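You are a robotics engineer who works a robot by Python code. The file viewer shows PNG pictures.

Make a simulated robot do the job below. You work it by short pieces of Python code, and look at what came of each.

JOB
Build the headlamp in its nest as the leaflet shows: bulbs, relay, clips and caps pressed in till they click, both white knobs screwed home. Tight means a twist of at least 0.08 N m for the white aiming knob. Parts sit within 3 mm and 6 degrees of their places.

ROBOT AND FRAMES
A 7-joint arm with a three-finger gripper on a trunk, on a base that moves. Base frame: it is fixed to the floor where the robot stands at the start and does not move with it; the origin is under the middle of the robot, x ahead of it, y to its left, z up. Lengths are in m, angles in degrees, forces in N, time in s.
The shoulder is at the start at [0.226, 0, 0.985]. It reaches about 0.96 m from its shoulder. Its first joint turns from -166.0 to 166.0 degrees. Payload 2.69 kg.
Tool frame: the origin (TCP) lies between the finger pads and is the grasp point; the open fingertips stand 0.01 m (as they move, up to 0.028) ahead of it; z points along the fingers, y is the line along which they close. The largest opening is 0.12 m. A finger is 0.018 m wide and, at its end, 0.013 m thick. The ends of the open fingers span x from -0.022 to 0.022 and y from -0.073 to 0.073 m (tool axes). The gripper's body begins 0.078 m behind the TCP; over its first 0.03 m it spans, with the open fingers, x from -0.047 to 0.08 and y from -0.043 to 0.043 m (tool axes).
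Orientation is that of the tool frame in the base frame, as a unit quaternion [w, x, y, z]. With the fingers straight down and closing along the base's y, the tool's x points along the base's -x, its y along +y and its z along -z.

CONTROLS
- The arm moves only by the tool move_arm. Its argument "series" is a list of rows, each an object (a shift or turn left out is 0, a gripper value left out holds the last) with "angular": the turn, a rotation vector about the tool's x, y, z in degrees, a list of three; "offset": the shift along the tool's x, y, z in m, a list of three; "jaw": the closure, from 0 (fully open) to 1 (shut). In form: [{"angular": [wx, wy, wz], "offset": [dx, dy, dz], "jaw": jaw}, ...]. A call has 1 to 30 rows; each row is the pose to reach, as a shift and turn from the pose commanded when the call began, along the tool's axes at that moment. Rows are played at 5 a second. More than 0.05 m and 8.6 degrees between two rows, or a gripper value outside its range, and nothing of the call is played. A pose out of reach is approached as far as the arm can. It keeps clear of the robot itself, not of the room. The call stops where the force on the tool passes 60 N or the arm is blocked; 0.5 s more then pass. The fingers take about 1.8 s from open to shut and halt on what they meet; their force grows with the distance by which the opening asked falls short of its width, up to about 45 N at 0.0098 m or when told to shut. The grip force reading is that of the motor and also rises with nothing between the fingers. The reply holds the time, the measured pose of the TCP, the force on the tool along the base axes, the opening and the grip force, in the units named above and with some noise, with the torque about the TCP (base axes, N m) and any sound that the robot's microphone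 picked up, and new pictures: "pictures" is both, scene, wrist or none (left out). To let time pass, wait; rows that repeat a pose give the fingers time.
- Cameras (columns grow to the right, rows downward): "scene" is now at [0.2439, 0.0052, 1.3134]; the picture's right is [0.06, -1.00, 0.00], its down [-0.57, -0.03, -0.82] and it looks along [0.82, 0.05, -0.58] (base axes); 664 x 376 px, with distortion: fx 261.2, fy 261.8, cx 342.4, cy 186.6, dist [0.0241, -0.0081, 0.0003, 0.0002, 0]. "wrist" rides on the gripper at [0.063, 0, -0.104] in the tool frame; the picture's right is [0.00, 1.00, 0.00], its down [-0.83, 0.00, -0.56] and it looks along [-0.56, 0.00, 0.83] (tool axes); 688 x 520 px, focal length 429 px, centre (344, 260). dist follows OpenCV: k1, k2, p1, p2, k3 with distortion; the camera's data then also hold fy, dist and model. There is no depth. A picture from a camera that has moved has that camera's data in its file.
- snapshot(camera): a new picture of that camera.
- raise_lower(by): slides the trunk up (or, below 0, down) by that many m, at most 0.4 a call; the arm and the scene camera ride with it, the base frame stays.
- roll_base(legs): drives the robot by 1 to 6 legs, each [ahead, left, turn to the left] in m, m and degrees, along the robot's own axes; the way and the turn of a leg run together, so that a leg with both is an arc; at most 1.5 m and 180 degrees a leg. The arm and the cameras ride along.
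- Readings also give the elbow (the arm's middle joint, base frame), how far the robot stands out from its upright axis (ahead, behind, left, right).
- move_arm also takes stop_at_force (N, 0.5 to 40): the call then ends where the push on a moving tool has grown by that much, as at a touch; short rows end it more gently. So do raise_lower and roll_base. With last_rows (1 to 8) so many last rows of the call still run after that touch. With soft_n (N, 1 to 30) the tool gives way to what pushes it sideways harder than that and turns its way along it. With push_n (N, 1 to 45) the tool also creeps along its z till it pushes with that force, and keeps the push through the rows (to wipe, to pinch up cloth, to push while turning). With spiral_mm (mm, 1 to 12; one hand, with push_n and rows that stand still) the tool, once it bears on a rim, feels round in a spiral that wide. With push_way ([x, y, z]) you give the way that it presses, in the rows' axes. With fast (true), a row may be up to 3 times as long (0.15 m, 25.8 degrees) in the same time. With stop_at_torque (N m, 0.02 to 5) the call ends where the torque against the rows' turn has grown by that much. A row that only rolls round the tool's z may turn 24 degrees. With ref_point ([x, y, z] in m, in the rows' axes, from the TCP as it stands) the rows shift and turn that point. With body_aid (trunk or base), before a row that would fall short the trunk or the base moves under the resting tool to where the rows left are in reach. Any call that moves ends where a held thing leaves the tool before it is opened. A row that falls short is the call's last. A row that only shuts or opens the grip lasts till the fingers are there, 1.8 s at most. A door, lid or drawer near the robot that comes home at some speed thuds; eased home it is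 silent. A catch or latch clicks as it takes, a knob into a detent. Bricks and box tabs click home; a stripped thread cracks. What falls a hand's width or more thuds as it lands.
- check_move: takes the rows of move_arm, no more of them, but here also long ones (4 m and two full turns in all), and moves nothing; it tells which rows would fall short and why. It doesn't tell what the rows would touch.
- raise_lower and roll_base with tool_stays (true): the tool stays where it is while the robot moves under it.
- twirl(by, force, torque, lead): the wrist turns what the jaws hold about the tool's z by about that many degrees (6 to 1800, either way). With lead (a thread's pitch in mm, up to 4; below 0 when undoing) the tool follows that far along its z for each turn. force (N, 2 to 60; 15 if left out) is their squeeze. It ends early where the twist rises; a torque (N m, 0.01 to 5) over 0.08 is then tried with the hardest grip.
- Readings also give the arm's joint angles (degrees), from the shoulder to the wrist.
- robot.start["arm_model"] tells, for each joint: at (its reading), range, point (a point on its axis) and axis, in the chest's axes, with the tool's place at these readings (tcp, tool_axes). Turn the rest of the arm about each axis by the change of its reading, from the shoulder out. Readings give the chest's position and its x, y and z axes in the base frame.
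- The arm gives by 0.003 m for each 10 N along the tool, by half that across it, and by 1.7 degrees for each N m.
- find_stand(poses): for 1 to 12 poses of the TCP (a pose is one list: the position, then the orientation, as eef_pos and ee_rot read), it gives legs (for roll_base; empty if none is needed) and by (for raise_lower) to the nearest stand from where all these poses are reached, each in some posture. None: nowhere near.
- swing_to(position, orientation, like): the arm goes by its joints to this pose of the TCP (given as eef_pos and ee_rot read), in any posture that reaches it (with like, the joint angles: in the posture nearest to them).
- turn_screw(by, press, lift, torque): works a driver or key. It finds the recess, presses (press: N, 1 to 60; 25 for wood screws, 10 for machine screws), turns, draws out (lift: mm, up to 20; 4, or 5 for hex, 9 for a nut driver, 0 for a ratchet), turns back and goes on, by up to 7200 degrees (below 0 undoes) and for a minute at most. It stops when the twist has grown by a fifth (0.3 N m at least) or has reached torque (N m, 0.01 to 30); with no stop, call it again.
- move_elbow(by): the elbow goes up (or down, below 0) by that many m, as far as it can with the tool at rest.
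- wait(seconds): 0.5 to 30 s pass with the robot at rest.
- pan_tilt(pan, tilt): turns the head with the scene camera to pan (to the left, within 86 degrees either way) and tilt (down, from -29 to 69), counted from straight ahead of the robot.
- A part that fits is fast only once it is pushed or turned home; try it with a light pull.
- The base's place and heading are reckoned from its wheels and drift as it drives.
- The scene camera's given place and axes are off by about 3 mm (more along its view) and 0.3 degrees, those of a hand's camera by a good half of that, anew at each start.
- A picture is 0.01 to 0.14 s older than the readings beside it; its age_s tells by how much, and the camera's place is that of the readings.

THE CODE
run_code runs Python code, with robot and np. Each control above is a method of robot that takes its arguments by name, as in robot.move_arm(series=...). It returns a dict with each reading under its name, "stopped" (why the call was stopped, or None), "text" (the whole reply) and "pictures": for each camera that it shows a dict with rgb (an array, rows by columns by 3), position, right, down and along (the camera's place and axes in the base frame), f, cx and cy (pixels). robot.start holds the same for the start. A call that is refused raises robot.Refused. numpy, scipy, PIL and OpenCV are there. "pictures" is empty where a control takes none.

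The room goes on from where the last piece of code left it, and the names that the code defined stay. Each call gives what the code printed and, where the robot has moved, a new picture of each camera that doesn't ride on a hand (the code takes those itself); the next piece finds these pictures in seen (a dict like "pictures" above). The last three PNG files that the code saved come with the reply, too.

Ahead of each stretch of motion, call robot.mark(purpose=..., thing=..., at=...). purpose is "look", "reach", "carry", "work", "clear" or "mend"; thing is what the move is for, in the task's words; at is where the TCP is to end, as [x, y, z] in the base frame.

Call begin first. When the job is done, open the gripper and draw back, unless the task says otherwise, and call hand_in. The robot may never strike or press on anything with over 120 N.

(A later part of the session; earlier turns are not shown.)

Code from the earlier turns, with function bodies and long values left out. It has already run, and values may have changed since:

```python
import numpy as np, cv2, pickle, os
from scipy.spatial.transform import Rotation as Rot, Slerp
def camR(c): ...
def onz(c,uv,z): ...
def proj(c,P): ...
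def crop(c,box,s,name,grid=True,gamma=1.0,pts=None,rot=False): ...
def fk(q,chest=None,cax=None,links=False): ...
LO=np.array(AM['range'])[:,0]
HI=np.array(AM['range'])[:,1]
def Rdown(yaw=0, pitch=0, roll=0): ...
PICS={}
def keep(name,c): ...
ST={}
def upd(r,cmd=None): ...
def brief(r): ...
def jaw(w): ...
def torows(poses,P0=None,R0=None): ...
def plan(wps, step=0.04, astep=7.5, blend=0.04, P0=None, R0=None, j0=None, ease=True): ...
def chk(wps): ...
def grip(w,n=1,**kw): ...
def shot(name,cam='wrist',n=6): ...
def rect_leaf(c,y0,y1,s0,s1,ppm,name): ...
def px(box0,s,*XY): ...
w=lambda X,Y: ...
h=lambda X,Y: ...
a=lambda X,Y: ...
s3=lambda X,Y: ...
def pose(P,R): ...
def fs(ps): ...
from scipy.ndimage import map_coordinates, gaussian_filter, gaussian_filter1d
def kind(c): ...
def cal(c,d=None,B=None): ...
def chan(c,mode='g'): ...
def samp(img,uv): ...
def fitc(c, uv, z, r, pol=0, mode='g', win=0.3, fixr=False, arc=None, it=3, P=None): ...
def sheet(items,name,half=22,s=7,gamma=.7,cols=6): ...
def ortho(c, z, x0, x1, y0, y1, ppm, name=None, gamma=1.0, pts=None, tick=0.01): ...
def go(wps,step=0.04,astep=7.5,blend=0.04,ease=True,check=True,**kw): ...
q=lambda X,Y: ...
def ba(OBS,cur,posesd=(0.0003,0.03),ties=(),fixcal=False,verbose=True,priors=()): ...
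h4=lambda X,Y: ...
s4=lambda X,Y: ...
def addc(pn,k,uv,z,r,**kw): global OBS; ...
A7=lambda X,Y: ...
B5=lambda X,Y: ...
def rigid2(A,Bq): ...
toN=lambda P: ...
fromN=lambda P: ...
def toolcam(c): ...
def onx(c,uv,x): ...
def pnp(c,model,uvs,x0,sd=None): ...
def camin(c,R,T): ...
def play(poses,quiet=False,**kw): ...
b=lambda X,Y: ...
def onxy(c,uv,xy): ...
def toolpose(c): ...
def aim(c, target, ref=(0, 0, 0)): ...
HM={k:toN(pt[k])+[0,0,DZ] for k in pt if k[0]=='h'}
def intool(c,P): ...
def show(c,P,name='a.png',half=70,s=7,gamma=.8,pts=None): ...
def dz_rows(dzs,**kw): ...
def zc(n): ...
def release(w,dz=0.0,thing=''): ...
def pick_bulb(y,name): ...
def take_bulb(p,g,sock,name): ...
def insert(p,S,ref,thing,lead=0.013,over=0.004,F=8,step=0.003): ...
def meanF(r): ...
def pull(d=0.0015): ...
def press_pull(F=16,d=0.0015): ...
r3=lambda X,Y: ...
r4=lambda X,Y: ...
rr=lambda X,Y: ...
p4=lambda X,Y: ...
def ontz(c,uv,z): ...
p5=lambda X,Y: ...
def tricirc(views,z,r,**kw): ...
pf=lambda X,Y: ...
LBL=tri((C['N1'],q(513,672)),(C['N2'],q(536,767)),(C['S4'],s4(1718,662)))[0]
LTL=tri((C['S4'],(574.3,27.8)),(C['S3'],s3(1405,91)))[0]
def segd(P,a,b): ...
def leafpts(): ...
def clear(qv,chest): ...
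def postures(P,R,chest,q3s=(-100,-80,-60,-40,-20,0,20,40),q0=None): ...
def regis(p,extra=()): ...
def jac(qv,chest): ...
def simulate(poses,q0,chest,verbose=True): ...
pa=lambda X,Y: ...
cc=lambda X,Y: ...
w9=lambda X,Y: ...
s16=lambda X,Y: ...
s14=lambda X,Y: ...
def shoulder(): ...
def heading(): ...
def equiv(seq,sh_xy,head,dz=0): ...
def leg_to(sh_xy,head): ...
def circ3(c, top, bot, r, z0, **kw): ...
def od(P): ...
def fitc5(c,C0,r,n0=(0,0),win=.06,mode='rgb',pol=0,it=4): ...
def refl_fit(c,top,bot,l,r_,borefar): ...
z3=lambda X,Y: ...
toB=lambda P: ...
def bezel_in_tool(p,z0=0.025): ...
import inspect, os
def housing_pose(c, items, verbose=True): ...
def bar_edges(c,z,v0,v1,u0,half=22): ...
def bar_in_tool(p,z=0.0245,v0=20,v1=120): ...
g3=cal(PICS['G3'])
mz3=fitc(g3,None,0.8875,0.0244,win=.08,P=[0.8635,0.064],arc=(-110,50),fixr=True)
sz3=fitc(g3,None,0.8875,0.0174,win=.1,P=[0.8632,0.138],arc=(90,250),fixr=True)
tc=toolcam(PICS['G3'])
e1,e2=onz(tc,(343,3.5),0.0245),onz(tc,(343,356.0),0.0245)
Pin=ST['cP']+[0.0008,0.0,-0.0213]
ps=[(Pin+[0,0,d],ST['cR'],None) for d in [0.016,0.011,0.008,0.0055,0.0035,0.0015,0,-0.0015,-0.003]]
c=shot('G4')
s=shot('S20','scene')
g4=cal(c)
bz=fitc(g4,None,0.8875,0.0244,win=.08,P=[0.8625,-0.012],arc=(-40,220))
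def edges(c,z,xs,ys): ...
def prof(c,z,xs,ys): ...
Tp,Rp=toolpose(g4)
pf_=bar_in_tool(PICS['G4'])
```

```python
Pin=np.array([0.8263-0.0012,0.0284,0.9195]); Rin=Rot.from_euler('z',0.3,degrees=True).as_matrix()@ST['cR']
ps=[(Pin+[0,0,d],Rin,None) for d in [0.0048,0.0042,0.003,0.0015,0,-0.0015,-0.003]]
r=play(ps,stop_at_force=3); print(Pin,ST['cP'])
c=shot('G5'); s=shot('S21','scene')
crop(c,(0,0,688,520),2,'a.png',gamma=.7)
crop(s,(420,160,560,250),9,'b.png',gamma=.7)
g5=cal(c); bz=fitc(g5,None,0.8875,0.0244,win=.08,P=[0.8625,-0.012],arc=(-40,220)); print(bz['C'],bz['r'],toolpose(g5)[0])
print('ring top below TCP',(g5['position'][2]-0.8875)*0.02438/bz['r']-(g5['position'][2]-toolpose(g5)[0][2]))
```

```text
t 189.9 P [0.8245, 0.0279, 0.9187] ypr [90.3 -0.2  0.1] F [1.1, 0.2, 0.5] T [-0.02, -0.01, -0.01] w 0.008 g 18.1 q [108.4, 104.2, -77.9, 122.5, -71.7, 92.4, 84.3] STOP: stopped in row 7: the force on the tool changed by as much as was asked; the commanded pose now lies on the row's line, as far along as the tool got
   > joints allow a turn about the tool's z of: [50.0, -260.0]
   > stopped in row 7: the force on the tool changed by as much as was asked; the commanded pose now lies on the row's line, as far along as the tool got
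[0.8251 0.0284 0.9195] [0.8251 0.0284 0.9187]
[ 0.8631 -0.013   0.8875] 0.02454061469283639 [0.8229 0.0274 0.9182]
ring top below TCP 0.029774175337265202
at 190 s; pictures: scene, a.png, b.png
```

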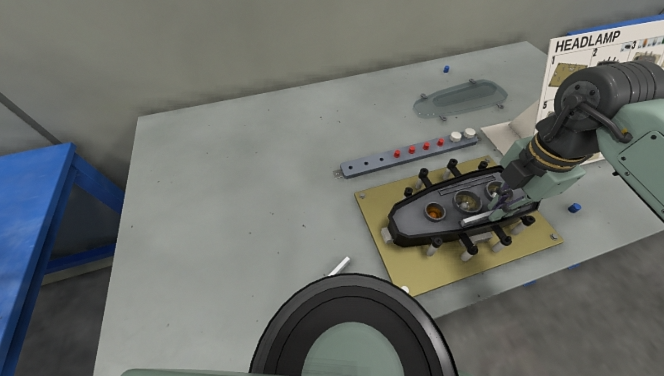

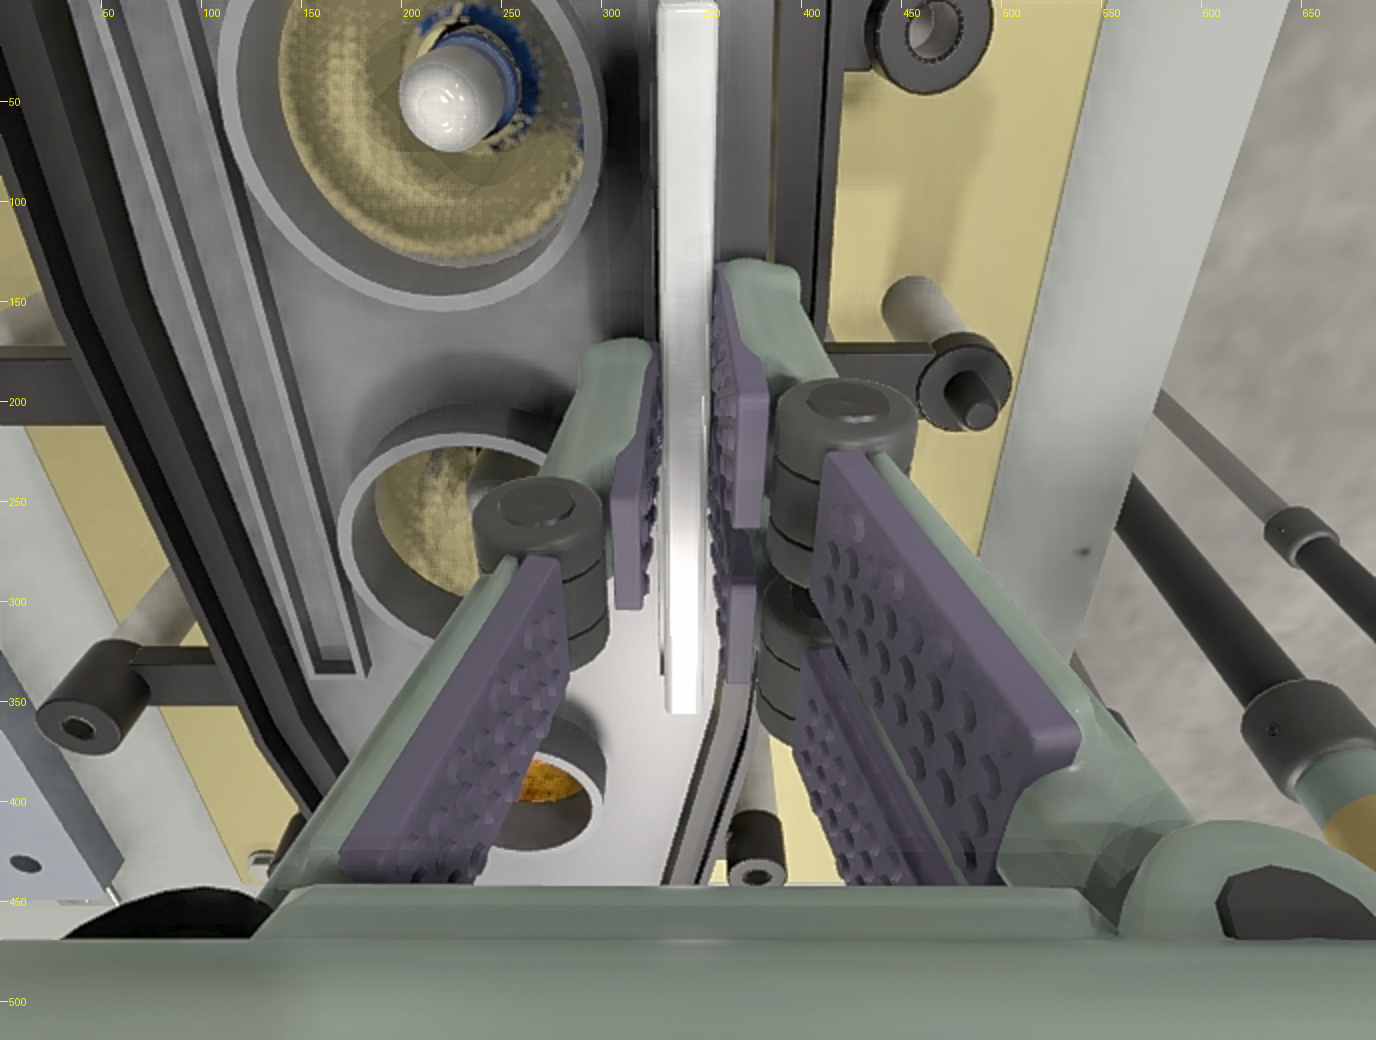

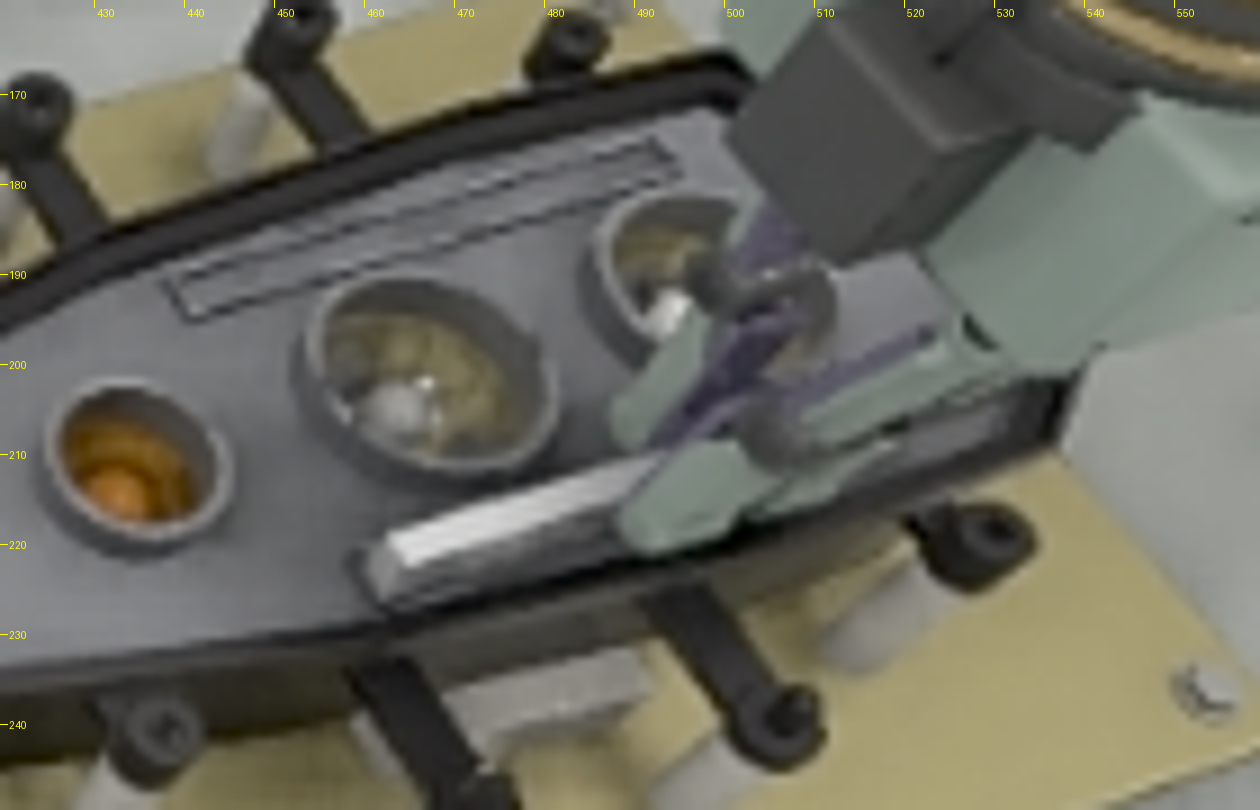

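```python
P=ST['cP'].copy()
robot.mark(purpose='clear',thing='light guide',at=[float(x) for x in P+[0,0,0.05]])
r=play([(P+[0.0003,0,0],ST['cR'],jaw(0.0112)),(P+[0.0006,0,0.001],ST['cR'],jaw(0.0112)),(P+[0.0006,0,0.006],ST['cR'],jaw(0.0115)),(P+[0.0006,0,0.016],ST['cR'],jaw(0.016)),(P+[0.002,0.004,0.036],ST['cR'],jaw(0.026)),(P+[0.006,0.012,0.05],ST['cR'],jaw(0.034))])
c=shot('G6'); s=shot('S22','scene')
crop(c,(0,0,688,520),2,'a.png',gamma=.7)
crop(s,(420,160,560,250),9,'b.png',gamma=.7)
crop(s,(0,0,664,376),2,'c.png')
```

```text
t 191.6 P [0.8311, 0.0399, 0.9684] ypr [90.3 -0.4  0.1] F [0.0, 0.1, -0.8] T [0.01, 0.01, 0.0] w 0.0335 g 0.1 q [107.6, 108.0, -72.0, 120.6, -65.6, 95.6, 85.4]  
   > joints allow a turn about the tool's z of: [20.0, -260.0]
at 192 s; pictures: scene, a.png, b.png, c.png
```

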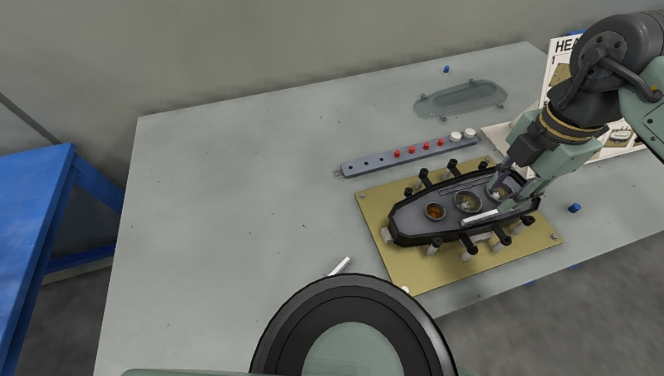

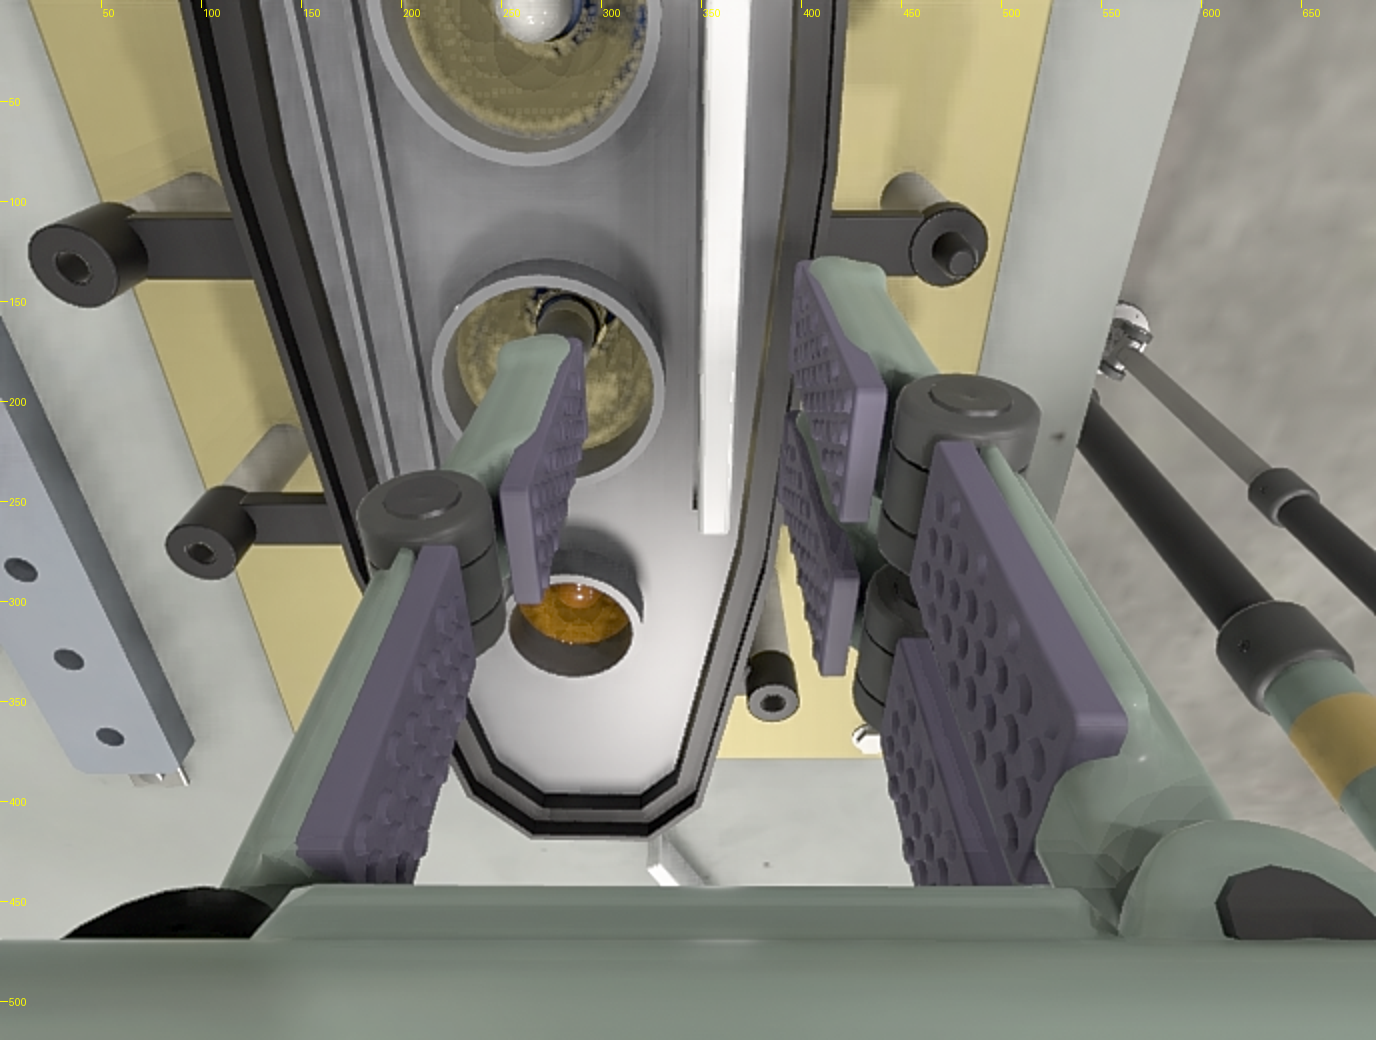

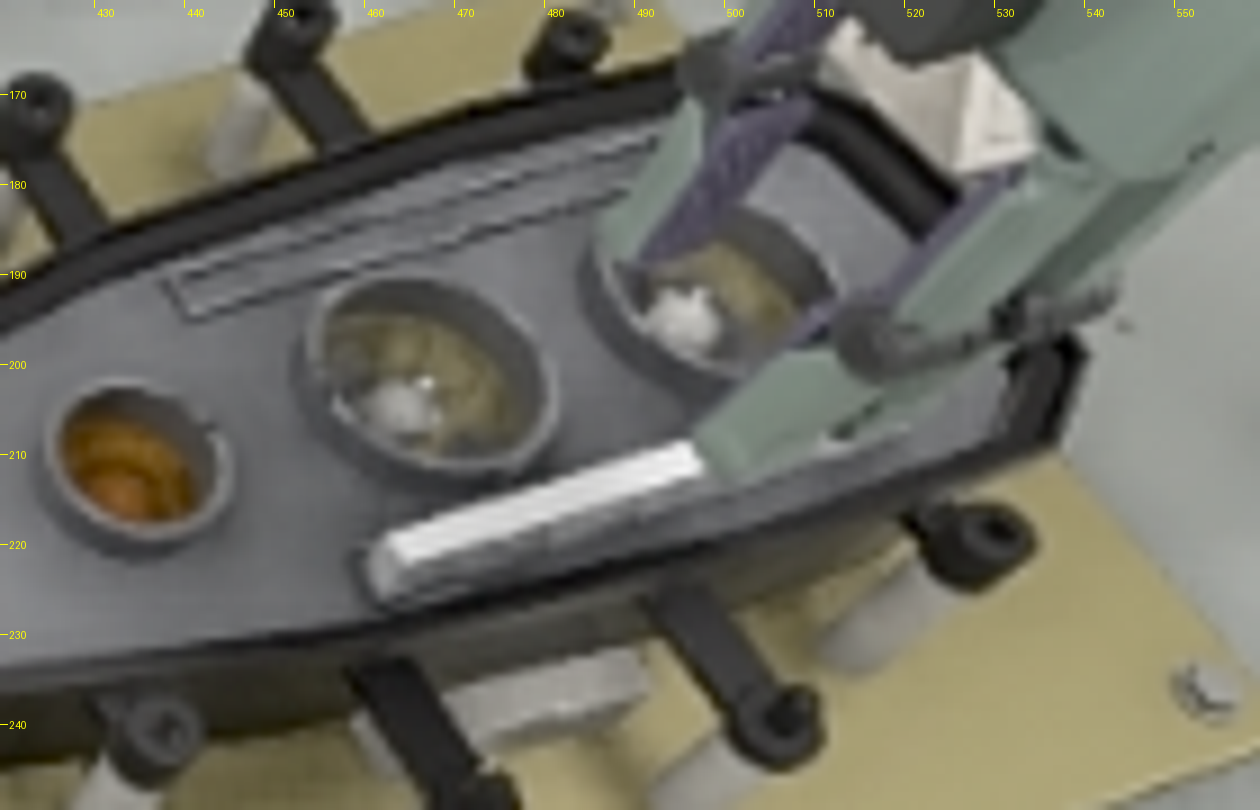

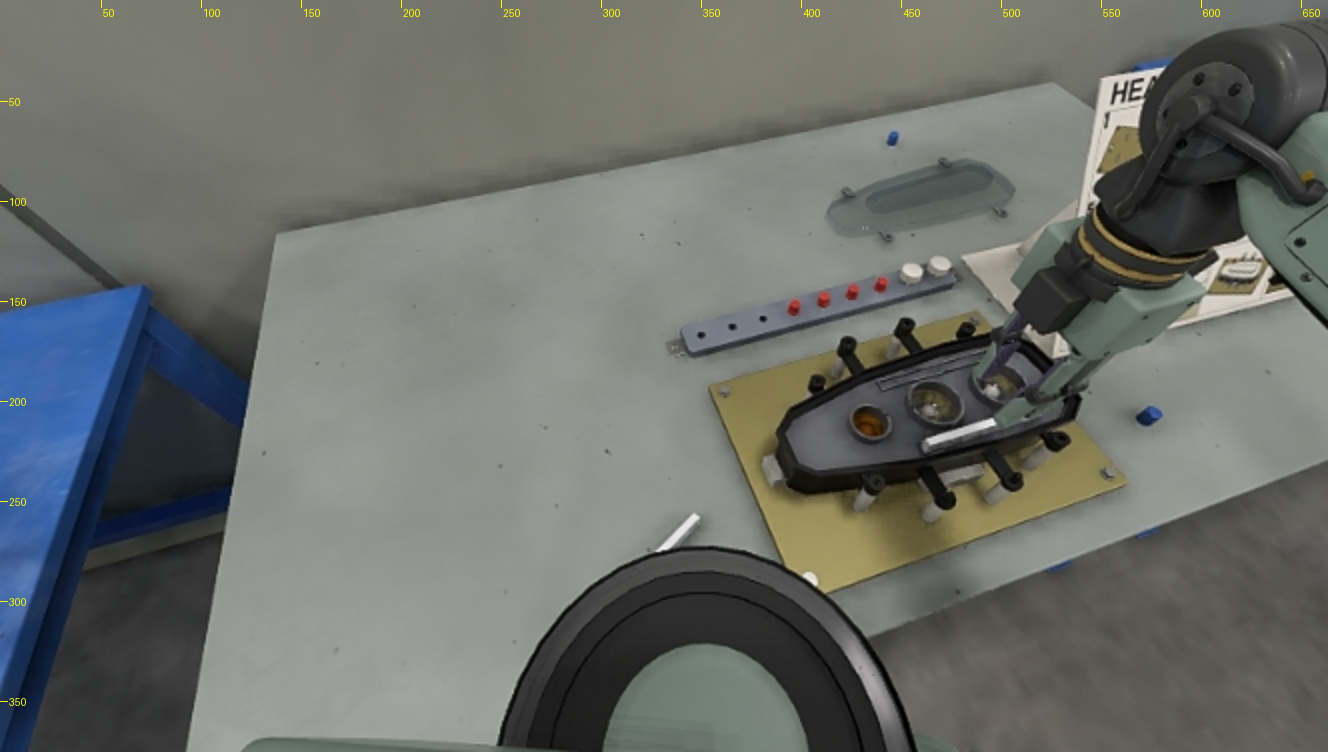

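```python
Lc=np.array([1.21,-0.18,0.84])
for k,p in PICS.items():
    try:
        X=(Lc-p['position'])@camR(p)
        if X[2]>0:
            u=proj(p,Lc)[0]; h_,w_=p['rgb'].shape[:2]
            if -50<u[0]<w_+50 and -50<u[1]<h_: print(k,kind(p),u.round(),np.linalg.norm(X).round(2),np.round(p['position'],2))
    except Exception as e: print(k,e)
crop(s,(400,60,520,130),11,'a.png',gamma=1.3)
```

```text
W0 wrist [118. 510.] 1.02 [0.37 0.24 1.25]
S0 scene [403. 146.] 1.09 [0.24 0.01 1.31]
S1 scene [420. 199.] 0.8 [0.59 0.01 1.31]
W1 wrist [ 44. 385.] 0.77 [0.72 0.24 1.25]
L1 wrist [441. 285.] 0.51 [ 0.76 -0.29  1.07]
S2 scene [420. 199.] 0.8 [0.59 0.01 1.31]
S3 scene [425.  93.] 0.8 [0.57 0.01 1.28]
S4 scene [489.  92.] 0.87 [0.56 0.18 1.28]
N1 wrist [339. 471.] 0.59 [0.75 0.05 1.13]
N2 wrist [401. 473.] 0.59 [0.78 0.11 1.13]
S5 scene [489.  91.] 0.87 [0.56 0.18 1.28]
H4 wrist [704. 477.] 0.47 [0.91 0.13 1.04]
S6 scene [489.  91.] 0.87 [0.56 0.18 1.28]
S7 scene [489.  91.] 0.87 [0.56 0.18 1.28]
S8 scene [489.  91.] 0.87 [0.56 0.18 1.28]
S9 scene [489.  91.] 0.87 [0.56 0.18 1.28]
S10 scene [481. 107.] 0.89 [0.56 0.18 1.33]
S11 scene [524. 168.] 0.77 [0.78 0.23 1.33]
A1 wrist [ 60. 267.] 0.27 [ 1.38 -0.08  1.02]
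A2 wrist [  4. 330.] 0.24 [ 1.38 -0.08  0.98]
S12 scene [524. 169.] 0.77 [0.78 0.23 1.33]
S13 scene [465.  93.] 0.93 [0.67 0.39 1.33]
A3 wrist [621. 483.] 0.56 [1.01 0.29 1.07]
S14 scene [465.  93.] 0.93 [0.67 0.39 1.33]
Z0s scene [465.  94.] 0.93 [0.67 0.39 1.33]
S15 scene [465.  93.] 0.93 [0.67 0.39 1.33]
S16 scene [465.  94.] 0.93 [0.67 0.39 1.33]
S17 scene [465.  93.] 0.93 [0.67 0.39 1.33]
S18 scene [465.  94.] 0.93 [0.67 0.39 1.33]
S19 scene [465.  93.] 0.93 [0.67 0.39 1.33]
S20 scene [465.  93.] 0.93 [0.67 0.39 1.33]
S21 scene [465.  93.] 0.93 [0.67 0.39 1.33]
S22 scene [465.  93.] 0.93 [0.67 0.39 1.33]
at 192 s; pictures: a.png
```

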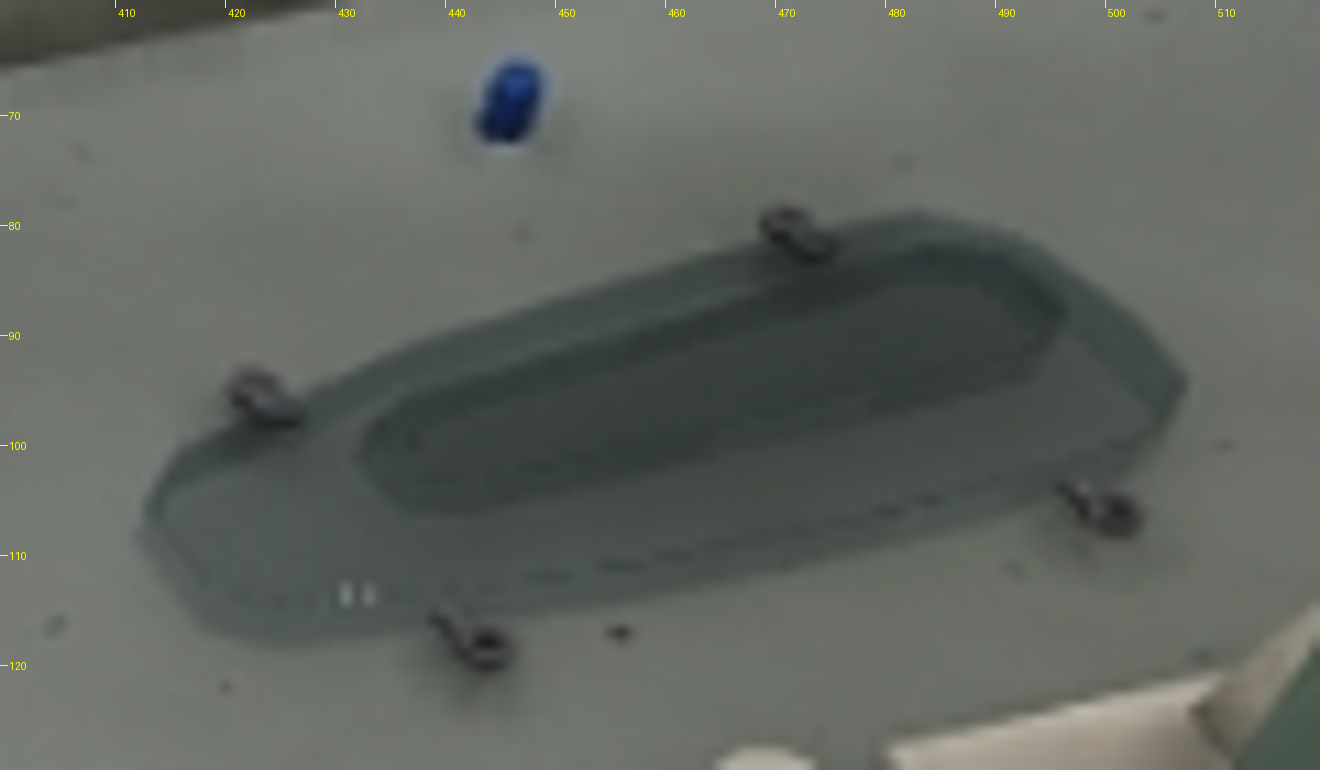

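```python
crop(PICS['A1'],(0,60,330,440),3,'a.png',gamma=1.0)
crop(PICS['L2'],(370,60,560,240),6,'b.png',rot=True,grid=False)
crop(PICS['S11'],(450,125,600,215),9,'c.png',gamma=1.2)
```

```text
at 192 s; pictures: a.png, b.png, c.png
```

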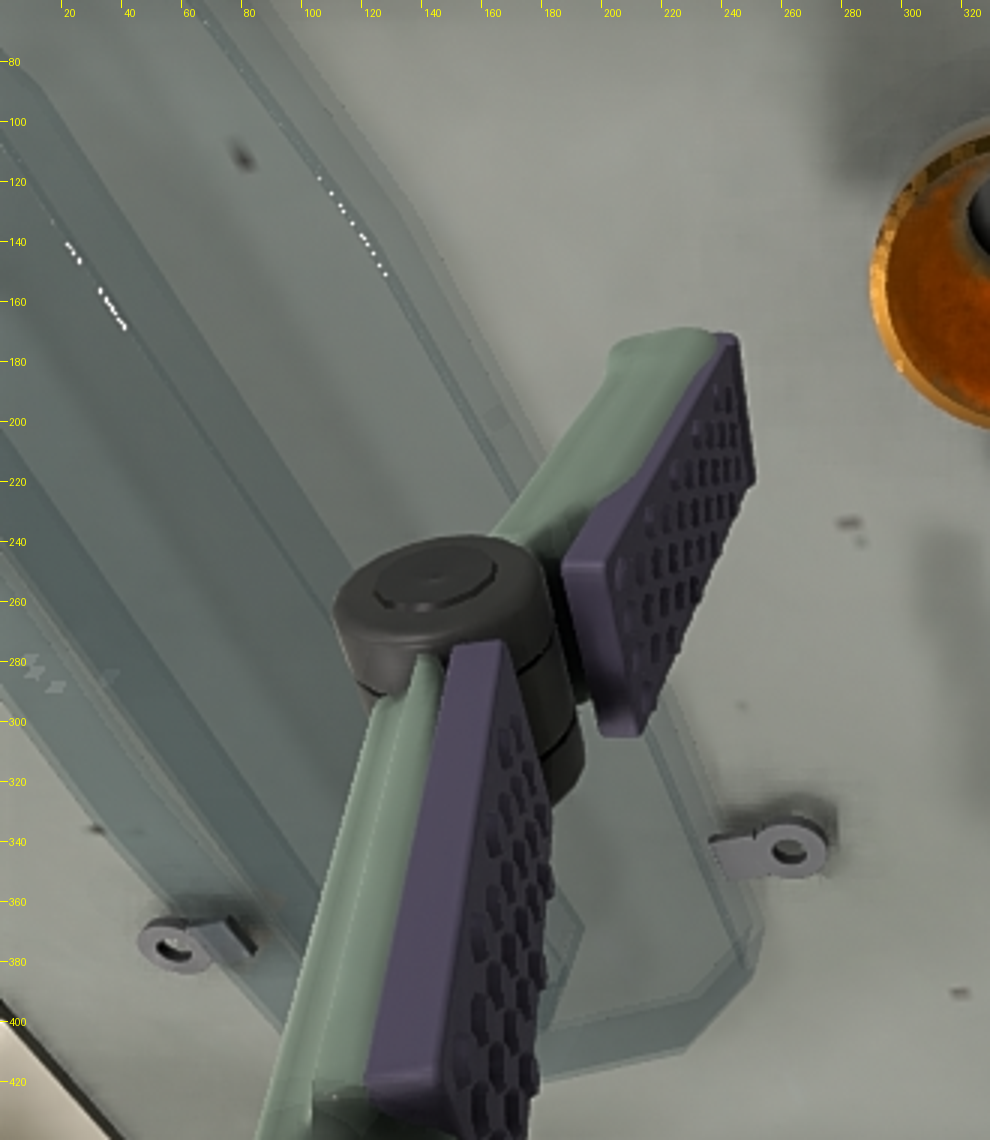

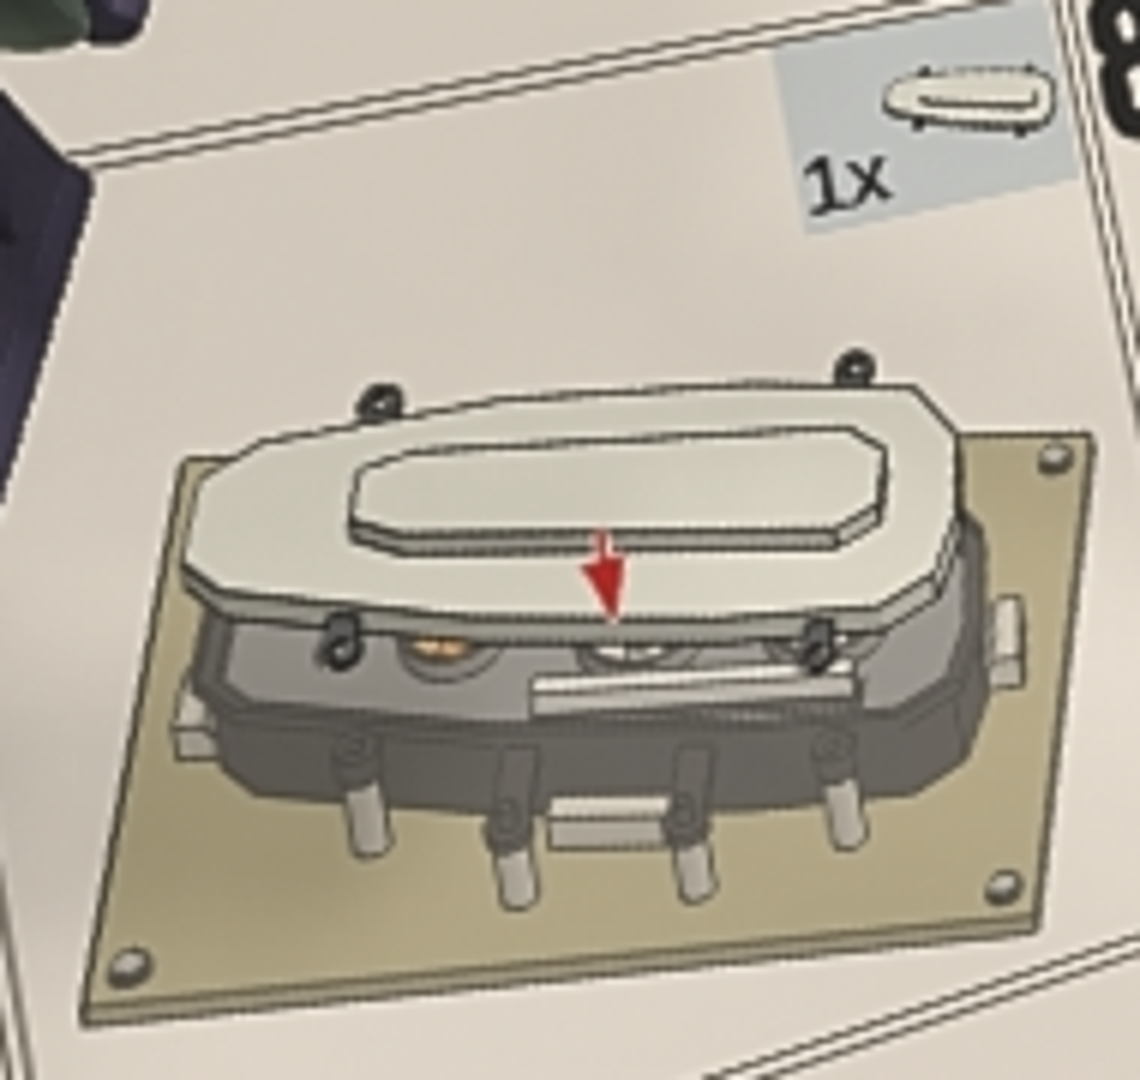

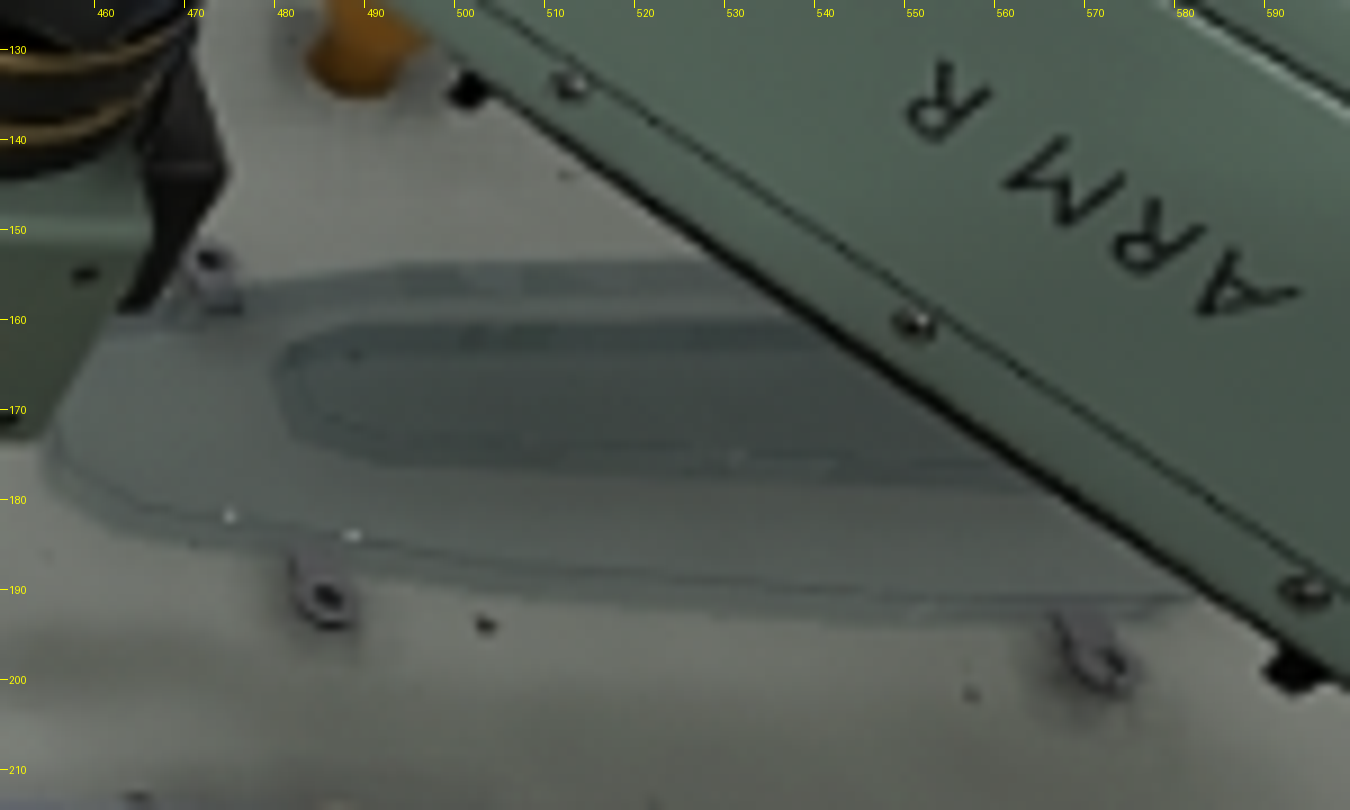

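```python
sc=cal(PICS['S22'])
ear_uv={'hFL':px((400,60),11,254,388),'hFR':px((400,60),11,786,222),'hNL':px((400,60),11,487,648),'hNR':px((400,60),11,1118,513)}
for z in(0.826,0.829):
    E={k:onz(sc,v,z) for k,v in ear_uv.items()}
    t,R2,T2,res=rigid2([HM[k] for k in E],list(E.values())); print(z,np.degrees(t),res*1e3, 'centre(hs2)',R2@HM['hs2'][:2]+T2)
print(E)
ortho(sc,0.846,1.12,1.32,-0.36,0.02,3000,'a.png',gamma=1.3,tick=.02)
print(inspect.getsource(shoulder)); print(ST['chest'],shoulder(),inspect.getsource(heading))
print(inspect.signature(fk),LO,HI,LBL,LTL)
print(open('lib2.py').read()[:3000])
```

```text
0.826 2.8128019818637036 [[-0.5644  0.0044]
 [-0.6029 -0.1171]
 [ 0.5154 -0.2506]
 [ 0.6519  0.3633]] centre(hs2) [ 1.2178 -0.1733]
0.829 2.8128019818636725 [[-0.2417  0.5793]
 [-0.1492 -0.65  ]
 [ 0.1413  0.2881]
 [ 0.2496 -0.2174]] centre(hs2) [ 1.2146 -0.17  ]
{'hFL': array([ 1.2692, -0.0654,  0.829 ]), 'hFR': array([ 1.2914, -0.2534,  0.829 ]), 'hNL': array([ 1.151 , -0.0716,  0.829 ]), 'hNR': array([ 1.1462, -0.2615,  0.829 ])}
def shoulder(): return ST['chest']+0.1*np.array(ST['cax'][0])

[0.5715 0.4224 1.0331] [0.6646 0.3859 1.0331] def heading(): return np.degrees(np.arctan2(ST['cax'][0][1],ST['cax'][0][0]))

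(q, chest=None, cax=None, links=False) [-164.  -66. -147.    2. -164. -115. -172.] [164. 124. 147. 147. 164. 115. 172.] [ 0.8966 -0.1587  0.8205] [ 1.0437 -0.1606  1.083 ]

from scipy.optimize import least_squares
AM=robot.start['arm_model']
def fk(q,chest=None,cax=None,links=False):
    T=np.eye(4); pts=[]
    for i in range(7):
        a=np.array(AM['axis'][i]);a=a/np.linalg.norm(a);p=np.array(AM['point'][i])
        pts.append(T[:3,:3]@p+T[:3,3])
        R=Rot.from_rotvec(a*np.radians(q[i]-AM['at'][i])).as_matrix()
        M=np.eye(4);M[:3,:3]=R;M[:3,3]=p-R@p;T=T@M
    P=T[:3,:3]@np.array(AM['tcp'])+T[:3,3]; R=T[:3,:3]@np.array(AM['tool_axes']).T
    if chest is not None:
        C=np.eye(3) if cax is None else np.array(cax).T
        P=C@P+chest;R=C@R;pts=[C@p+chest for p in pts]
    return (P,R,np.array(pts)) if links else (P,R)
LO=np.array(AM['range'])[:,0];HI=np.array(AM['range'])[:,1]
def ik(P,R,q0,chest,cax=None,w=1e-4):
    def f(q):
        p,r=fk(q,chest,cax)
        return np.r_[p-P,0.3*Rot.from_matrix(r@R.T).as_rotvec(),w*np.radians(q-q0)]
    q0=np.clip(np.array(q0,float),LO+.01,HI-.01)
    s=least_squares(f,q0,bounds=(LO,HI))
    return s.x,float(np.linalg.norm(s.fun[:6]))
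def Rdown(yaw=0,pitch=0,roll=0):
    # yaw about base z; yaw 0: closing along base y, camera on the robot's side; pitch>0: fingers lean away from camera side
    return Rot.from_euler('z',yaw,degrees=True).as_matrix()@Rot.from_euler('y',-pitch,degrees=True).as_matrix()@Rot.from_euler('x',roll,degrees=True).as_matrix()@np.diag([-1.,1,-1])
at 192 s; pictures: a.png
```

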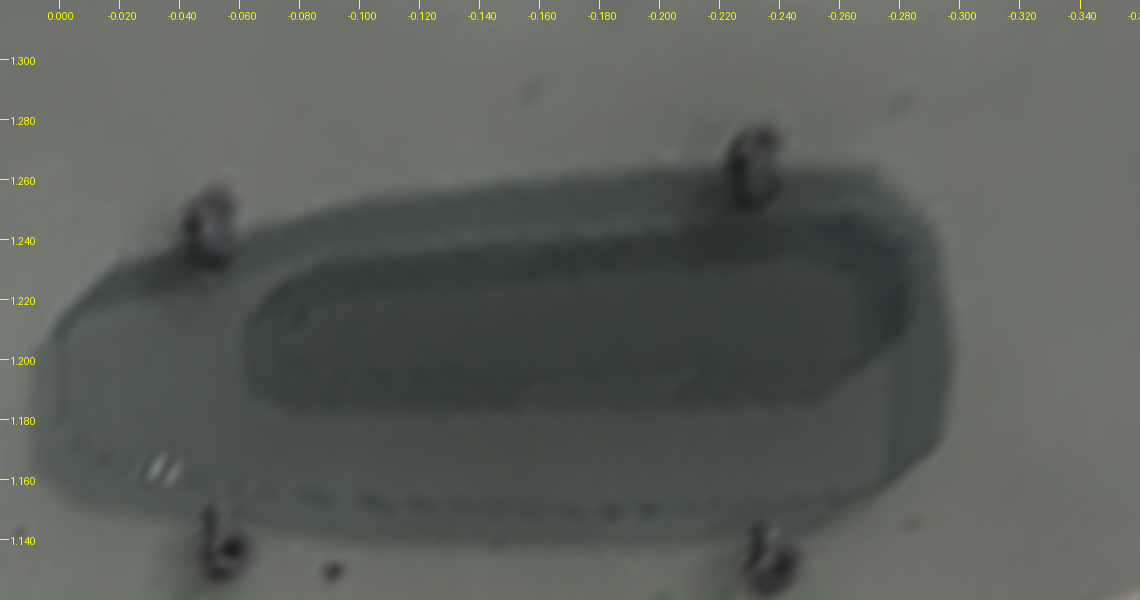

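```python
PL=np.array([1.211,-0.172,0.868])
for sh in[(0.60,0.12),(0.62,0.14),(0.70,0.20),(0.78,0.22)]:
    print(sh,np.hypot(PL[0]-sh[0],PL[1]-sh[1]).round(3)); postures(PL,Rdown(-87),np.array([sh[0]-0.1,sh[1],1.033]),q3s=(-100,-80,-60,-40,-20,0))
P,R,L=fk(ST['q'],ST['chest'],ST['cax'],links=True); print(L,P)
```

```text
(0.6, 0.12) 0.677
[  51.  101. -100.   51.  -75.   90.  -94.] err 0.0 leaflet -0.046 elbow [ 0.852 -0.132  1.097]
[ 51.  92. -80.  51. -95.  99. -93.] err 0.0 leaflet -0.058 elbow [ 0.855 -0.136  1.051]
[  47.   83.  -60.   51. -115.  108.  -96.] err 0.0 leaflet -0.05 elbow [ 0.866 -0.124  1.007]
[  42.   76.  -40.   50. -136.  115. -101.] err 0.0008 leaflet -0.034 elbow [ 0.882 -0.099  0.974]
[  32.   76.  -20.   41. -158.  115. -111.] err 0.0179 leaflet -0.011 elbow [ 0.908 -0.062  0.981]
[  30.   74.    0.   41. -164.  115. -117.] err 0.0785 leaflet -0.032 elbow [ 0.907 -0.06   0.971]
(0.62, 0.14) 0.668
[  55.  102. -100.   55.  -75.   89.  -94.] err 0.0 leaflet -0.044 elbow [ 0.852 -0.129  1.101]
[ 55.  92. -80.  55. -95.  99. -93.] err 0.0 leaflet -0.057 elbow [ 0.855 -0.134  1.049]
[  51.   82.  -60.   55. -115.  109.  -96.] err 0.0 leaflet -0.049 elbow [ 0.868 -0.122  1.001]
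[  44.   76.  -40.   52. -136.  115. -103.] err 0.0088 leaflet -0.03 elbow [ 0.89  -0.093  0.969]
[  35.   76.  -20.   40. -158.  115. -114.] err 0.0265 leaflet -0.004 elbow [ 0.921 -0.054  0.981]
[  33.   75.    0.   40. -164.  115. -119.] err 0.0811 leaflet -0.024 elbow [ 0.92  -0.052  0.971]
(0.7, 0.2) 0.632
[  70.  104. -100.   68.  -73.   86.  -96.] err 0.0 leaflet -0.035 elbow [ 0.854 -0.117  1.116]
[ 70.  91. -80.  68. -93. 100. -95.] err 0.0 leaflet -0.052 elbow [ 0.857 -0.126  1.045]
[  65.   79.  -60.   68. -113.  112.  -98.] err 0.0 leaflet -0.041 elbow [ 0.877 -0.111  0.979]
[  56.   71.  -40.   61. -134.  115. -109.] err 0.04 leaflet -0.017 elbow [ 0.914 -0.077  0.942]
[  43.   77.  -20.   38. -158.  115. -122.] err 0.0616 leaflet 0.019 elbow [ 0.971 -0.034  0.984]
[  41.   75.    0.   38. -164.  115. -127.] err 0.0993 leaflet 0.003 elbow [ 0.97  -0.034  0.976]
(0.78, 0.22) 0.583
[  83.  108. -100.   83.  -71.   83.  -96.] err 0.0 leaflet -0.026 elbow [ 0.855 -0.118  1.137]
[ 83.  90. -80.  83. -91. 100. -94.] err 0.0 leaflet -0.054 elbow [ 0.857 -0.133  1.042]
[  78.   74.  -60.   83. -111.  115.  -97.] err 0.0084 leaflet -0.044 elbow [ 0.883 -0.117  0.954]
[  68.   63.  -40.   76. -132.  115. -111.] err 0.077 leaflet -0.012 elbow [ 0.924 -0.082  0.896]
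[  46.   86.  -20.   20. -158.  115. -131.] err 0.108 leaflet 0.035 elbow [ 1.041 -0.031  1.04 ]
[  47.   83.    0.   24. -164.  115. -135.] err 0.1343 leaflet 0.011 elbow [ 1.025 -0.045  1.022]
[[0.6646 0.3859 1.1331]
 [0.6646 0.3859 1.0331]
 [0.6    0.3061 1.0665]
 [0.4773 0.1014 1.1547]
 [0.5878 0.0609 1.1804]
 [0.8308 0.0424 1.2039]
 [0.8306 0.0421 1.1339]] [0.8303 0.0414 0.9685]
at 192 s; pictures: none, as the robot has not moved
```

```python
for sh in[(0.60,0.12),(0.70,0.20),(0.78,0.22),(0.78,0.30),(0.79,0.34),(0.72,0.28)]:
    print(sh,np.hypot(PL[0]-sh[0],PL[1]-sh[1]).round(3)); postures(PL,Rdown(-87),np.array([sh[0]-0.1,sh[1],1.033]),q3s=(-95,-110,-120,-135,-146),q0=[70,110,-110,70,-60,80,-95])
print(PICS['A2']['q'],PICS['A2']['chest'],PICS['A2']['P'],clear(PICS['A2']['q'],PICS['A2']['chest']))
```

```text
(0.6, 0.12) 0.677
[ 51.  99. -95.  51. -80.  92. -93.] err 0.0 leaflet -0.051 elbow [ 0.852 -0.134  1.086]
[  49.  106. -110.   51.  -65.   85.  -96.] err 0.0 leaflet -0.035 elbow [ 0.853 -0.124  1.119]
[  47.  110. -120.   51.  -56.   81.  -98.] err 0.0 leaflet -0.025 elbow [ 0.856 -0.113  1.138]
[  43.  115. -135.   51.  -41.   77. -102.] err 0.0 leaflet -0.012 elbow [ 0.863 -0.093  1.161]
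[  39.  118. -146.   51.  -31.   74. -106.] err 0.0 leaflet -0.003 elbow [ 0.869 -0.076  1.174]
(0.7, 0.2) 0.632
[ 70. 101. -95.  68. -78.  90. -96.] err 0.0 leaflet -0.043 elbow [ 0.853 -0.121  1.099]
[  68.  111. -110.   68.  -63.   80.  -99.] err 0.0 leaflet -0.019 elbow [ 0.858 -0.104  1.148]
[  65.  116. -120.   68.  -54.   75. -102.] err 0.0 leaflet -0.005 elbow [ 0.866 -0.088  1.175]
[  60.  122. -135.   68.  -40.   69. -108.] err 0.0 leaflet 0.013 elbow [ 0.882 -0.061  1.205]
[  54.  124. -146.   65.  -30.   68. -113.] err 0.0087 leaflet 0.021 elbow [ 0.903 -0.042  1.21 ]
(0.78, 0.22) 0.583
[ 84. 104. -95.  83. -76.  87. -95.] err 0.0 leaflet -0.037 elbow [ 0.852 -0.125  1.114]
[  81.  116. -110.   83.  -61.   75. -100.] err 0.0 leaflet -0.006 elbow [ 0.864 -0.101  1.178]
[  78.  122. -120.   83.  -52.   69. -104.] err 0.0 leaflet 0.011 elbow [ 0.878 -0.08   1.21 ]
[  68.  124. -135.   74.  -39.   69. -113.] err 0.0281 leaflet 0.02 elbow [ 0.922 -0.059  1.214]
[  60.  124. -146.   67.  -29.   70. -119.] err 0.045 leaflet 0.028 elbow [ 0.953 -0.044  1.21 ]
(0.78, 0.3) 0.639
[  81.  101.  -95.   66.  -78.   90. -108.] err 0.0 leaflet -0.013 elbow [ 0.873 -0.044  1.097]
[  78.  110. -110.   66.  -64.   81. -111.] err 0.0 leaflet 0.003 elbow [ 0.881 -0.029  1.143]
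[  76.  115. -120.   66.  -54.   76. -114.] err 0.0 leaflet 0.015 elbow [ 0.891 -0.016  1.169]
[  70.  121. -135.   66.  -40.   70. -120.] err 0.0 leaflet 0.031 elbow [0.911 0.007 1.199]
[  65.  124. -146.   64.  -30.   68. -125.] err 0.0034 leaflet 0.041 elbow [0.931 0.023 1.21 ]
(0.79, 0.34) 0.663
[  79.  100.  -95.   57.  -79.   91. -115.] err 0.0 leaflet 0.005 elbow [ 0.892 -0.002  1.09 ]
[  77.  107. -110.   57.  -65.   84. -118.] err 0.0 leaflet 0.015 elbow [0.898 0.008 1.128]
[  75.  112. -120.   57.  -55.   79. -120.] err 0.0 leaflet 0.024 elbow [0.907 0.019 1.151]
[  70.  117. -135.   57.  -41.   74. -125.] err 0.0 leaflet 0.037 elbow [0.925 0.037 1.177]
[  66.  121. -146.   57.  -31.   71. -129.] err 0.0 leaflet 0.046 elbow [0.94  0.051 1.191]
(0.72, 0.28) 0.667
[  70.   99.  -95.   55.  -79.   91. -108.] err 0.0 leaflet -0.014 elbow [ 0.873 -0.043  1.089]
[  69.  107. -110.   55.  -65.   84. -111.] err 0.0 leaflet -0.003 elbow [ 0.878 -0.032  1.126]
[  66.  111. -120.   55.  -55.   80. -113.] err 0.0 leaflet 0.007 elbow [ 0.885 -0.021  1.147]
[  62.  117. -135.   55.  -41.   75. -118.] err 0.0 leaflet 0.021 elbow [ 0.899 -0.002  1.172]
[  58.  120. -146.   55.  -31.   72. -122.] err 0.0 leaflet 0.03 elbow [0.912 0.014 1.186]
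[ 54.6  98.7 -94.8  44.3 -80.5  93.1 -89.8] [0.6803 0.22   1.0341] [ 1.3651 -0.1406  0.8744] (np.float64(0.03371573682142574), array([ 1.0153, -0.0501,  1.0856]))
at 192 s; pictures: none, as the robot has not moved
```

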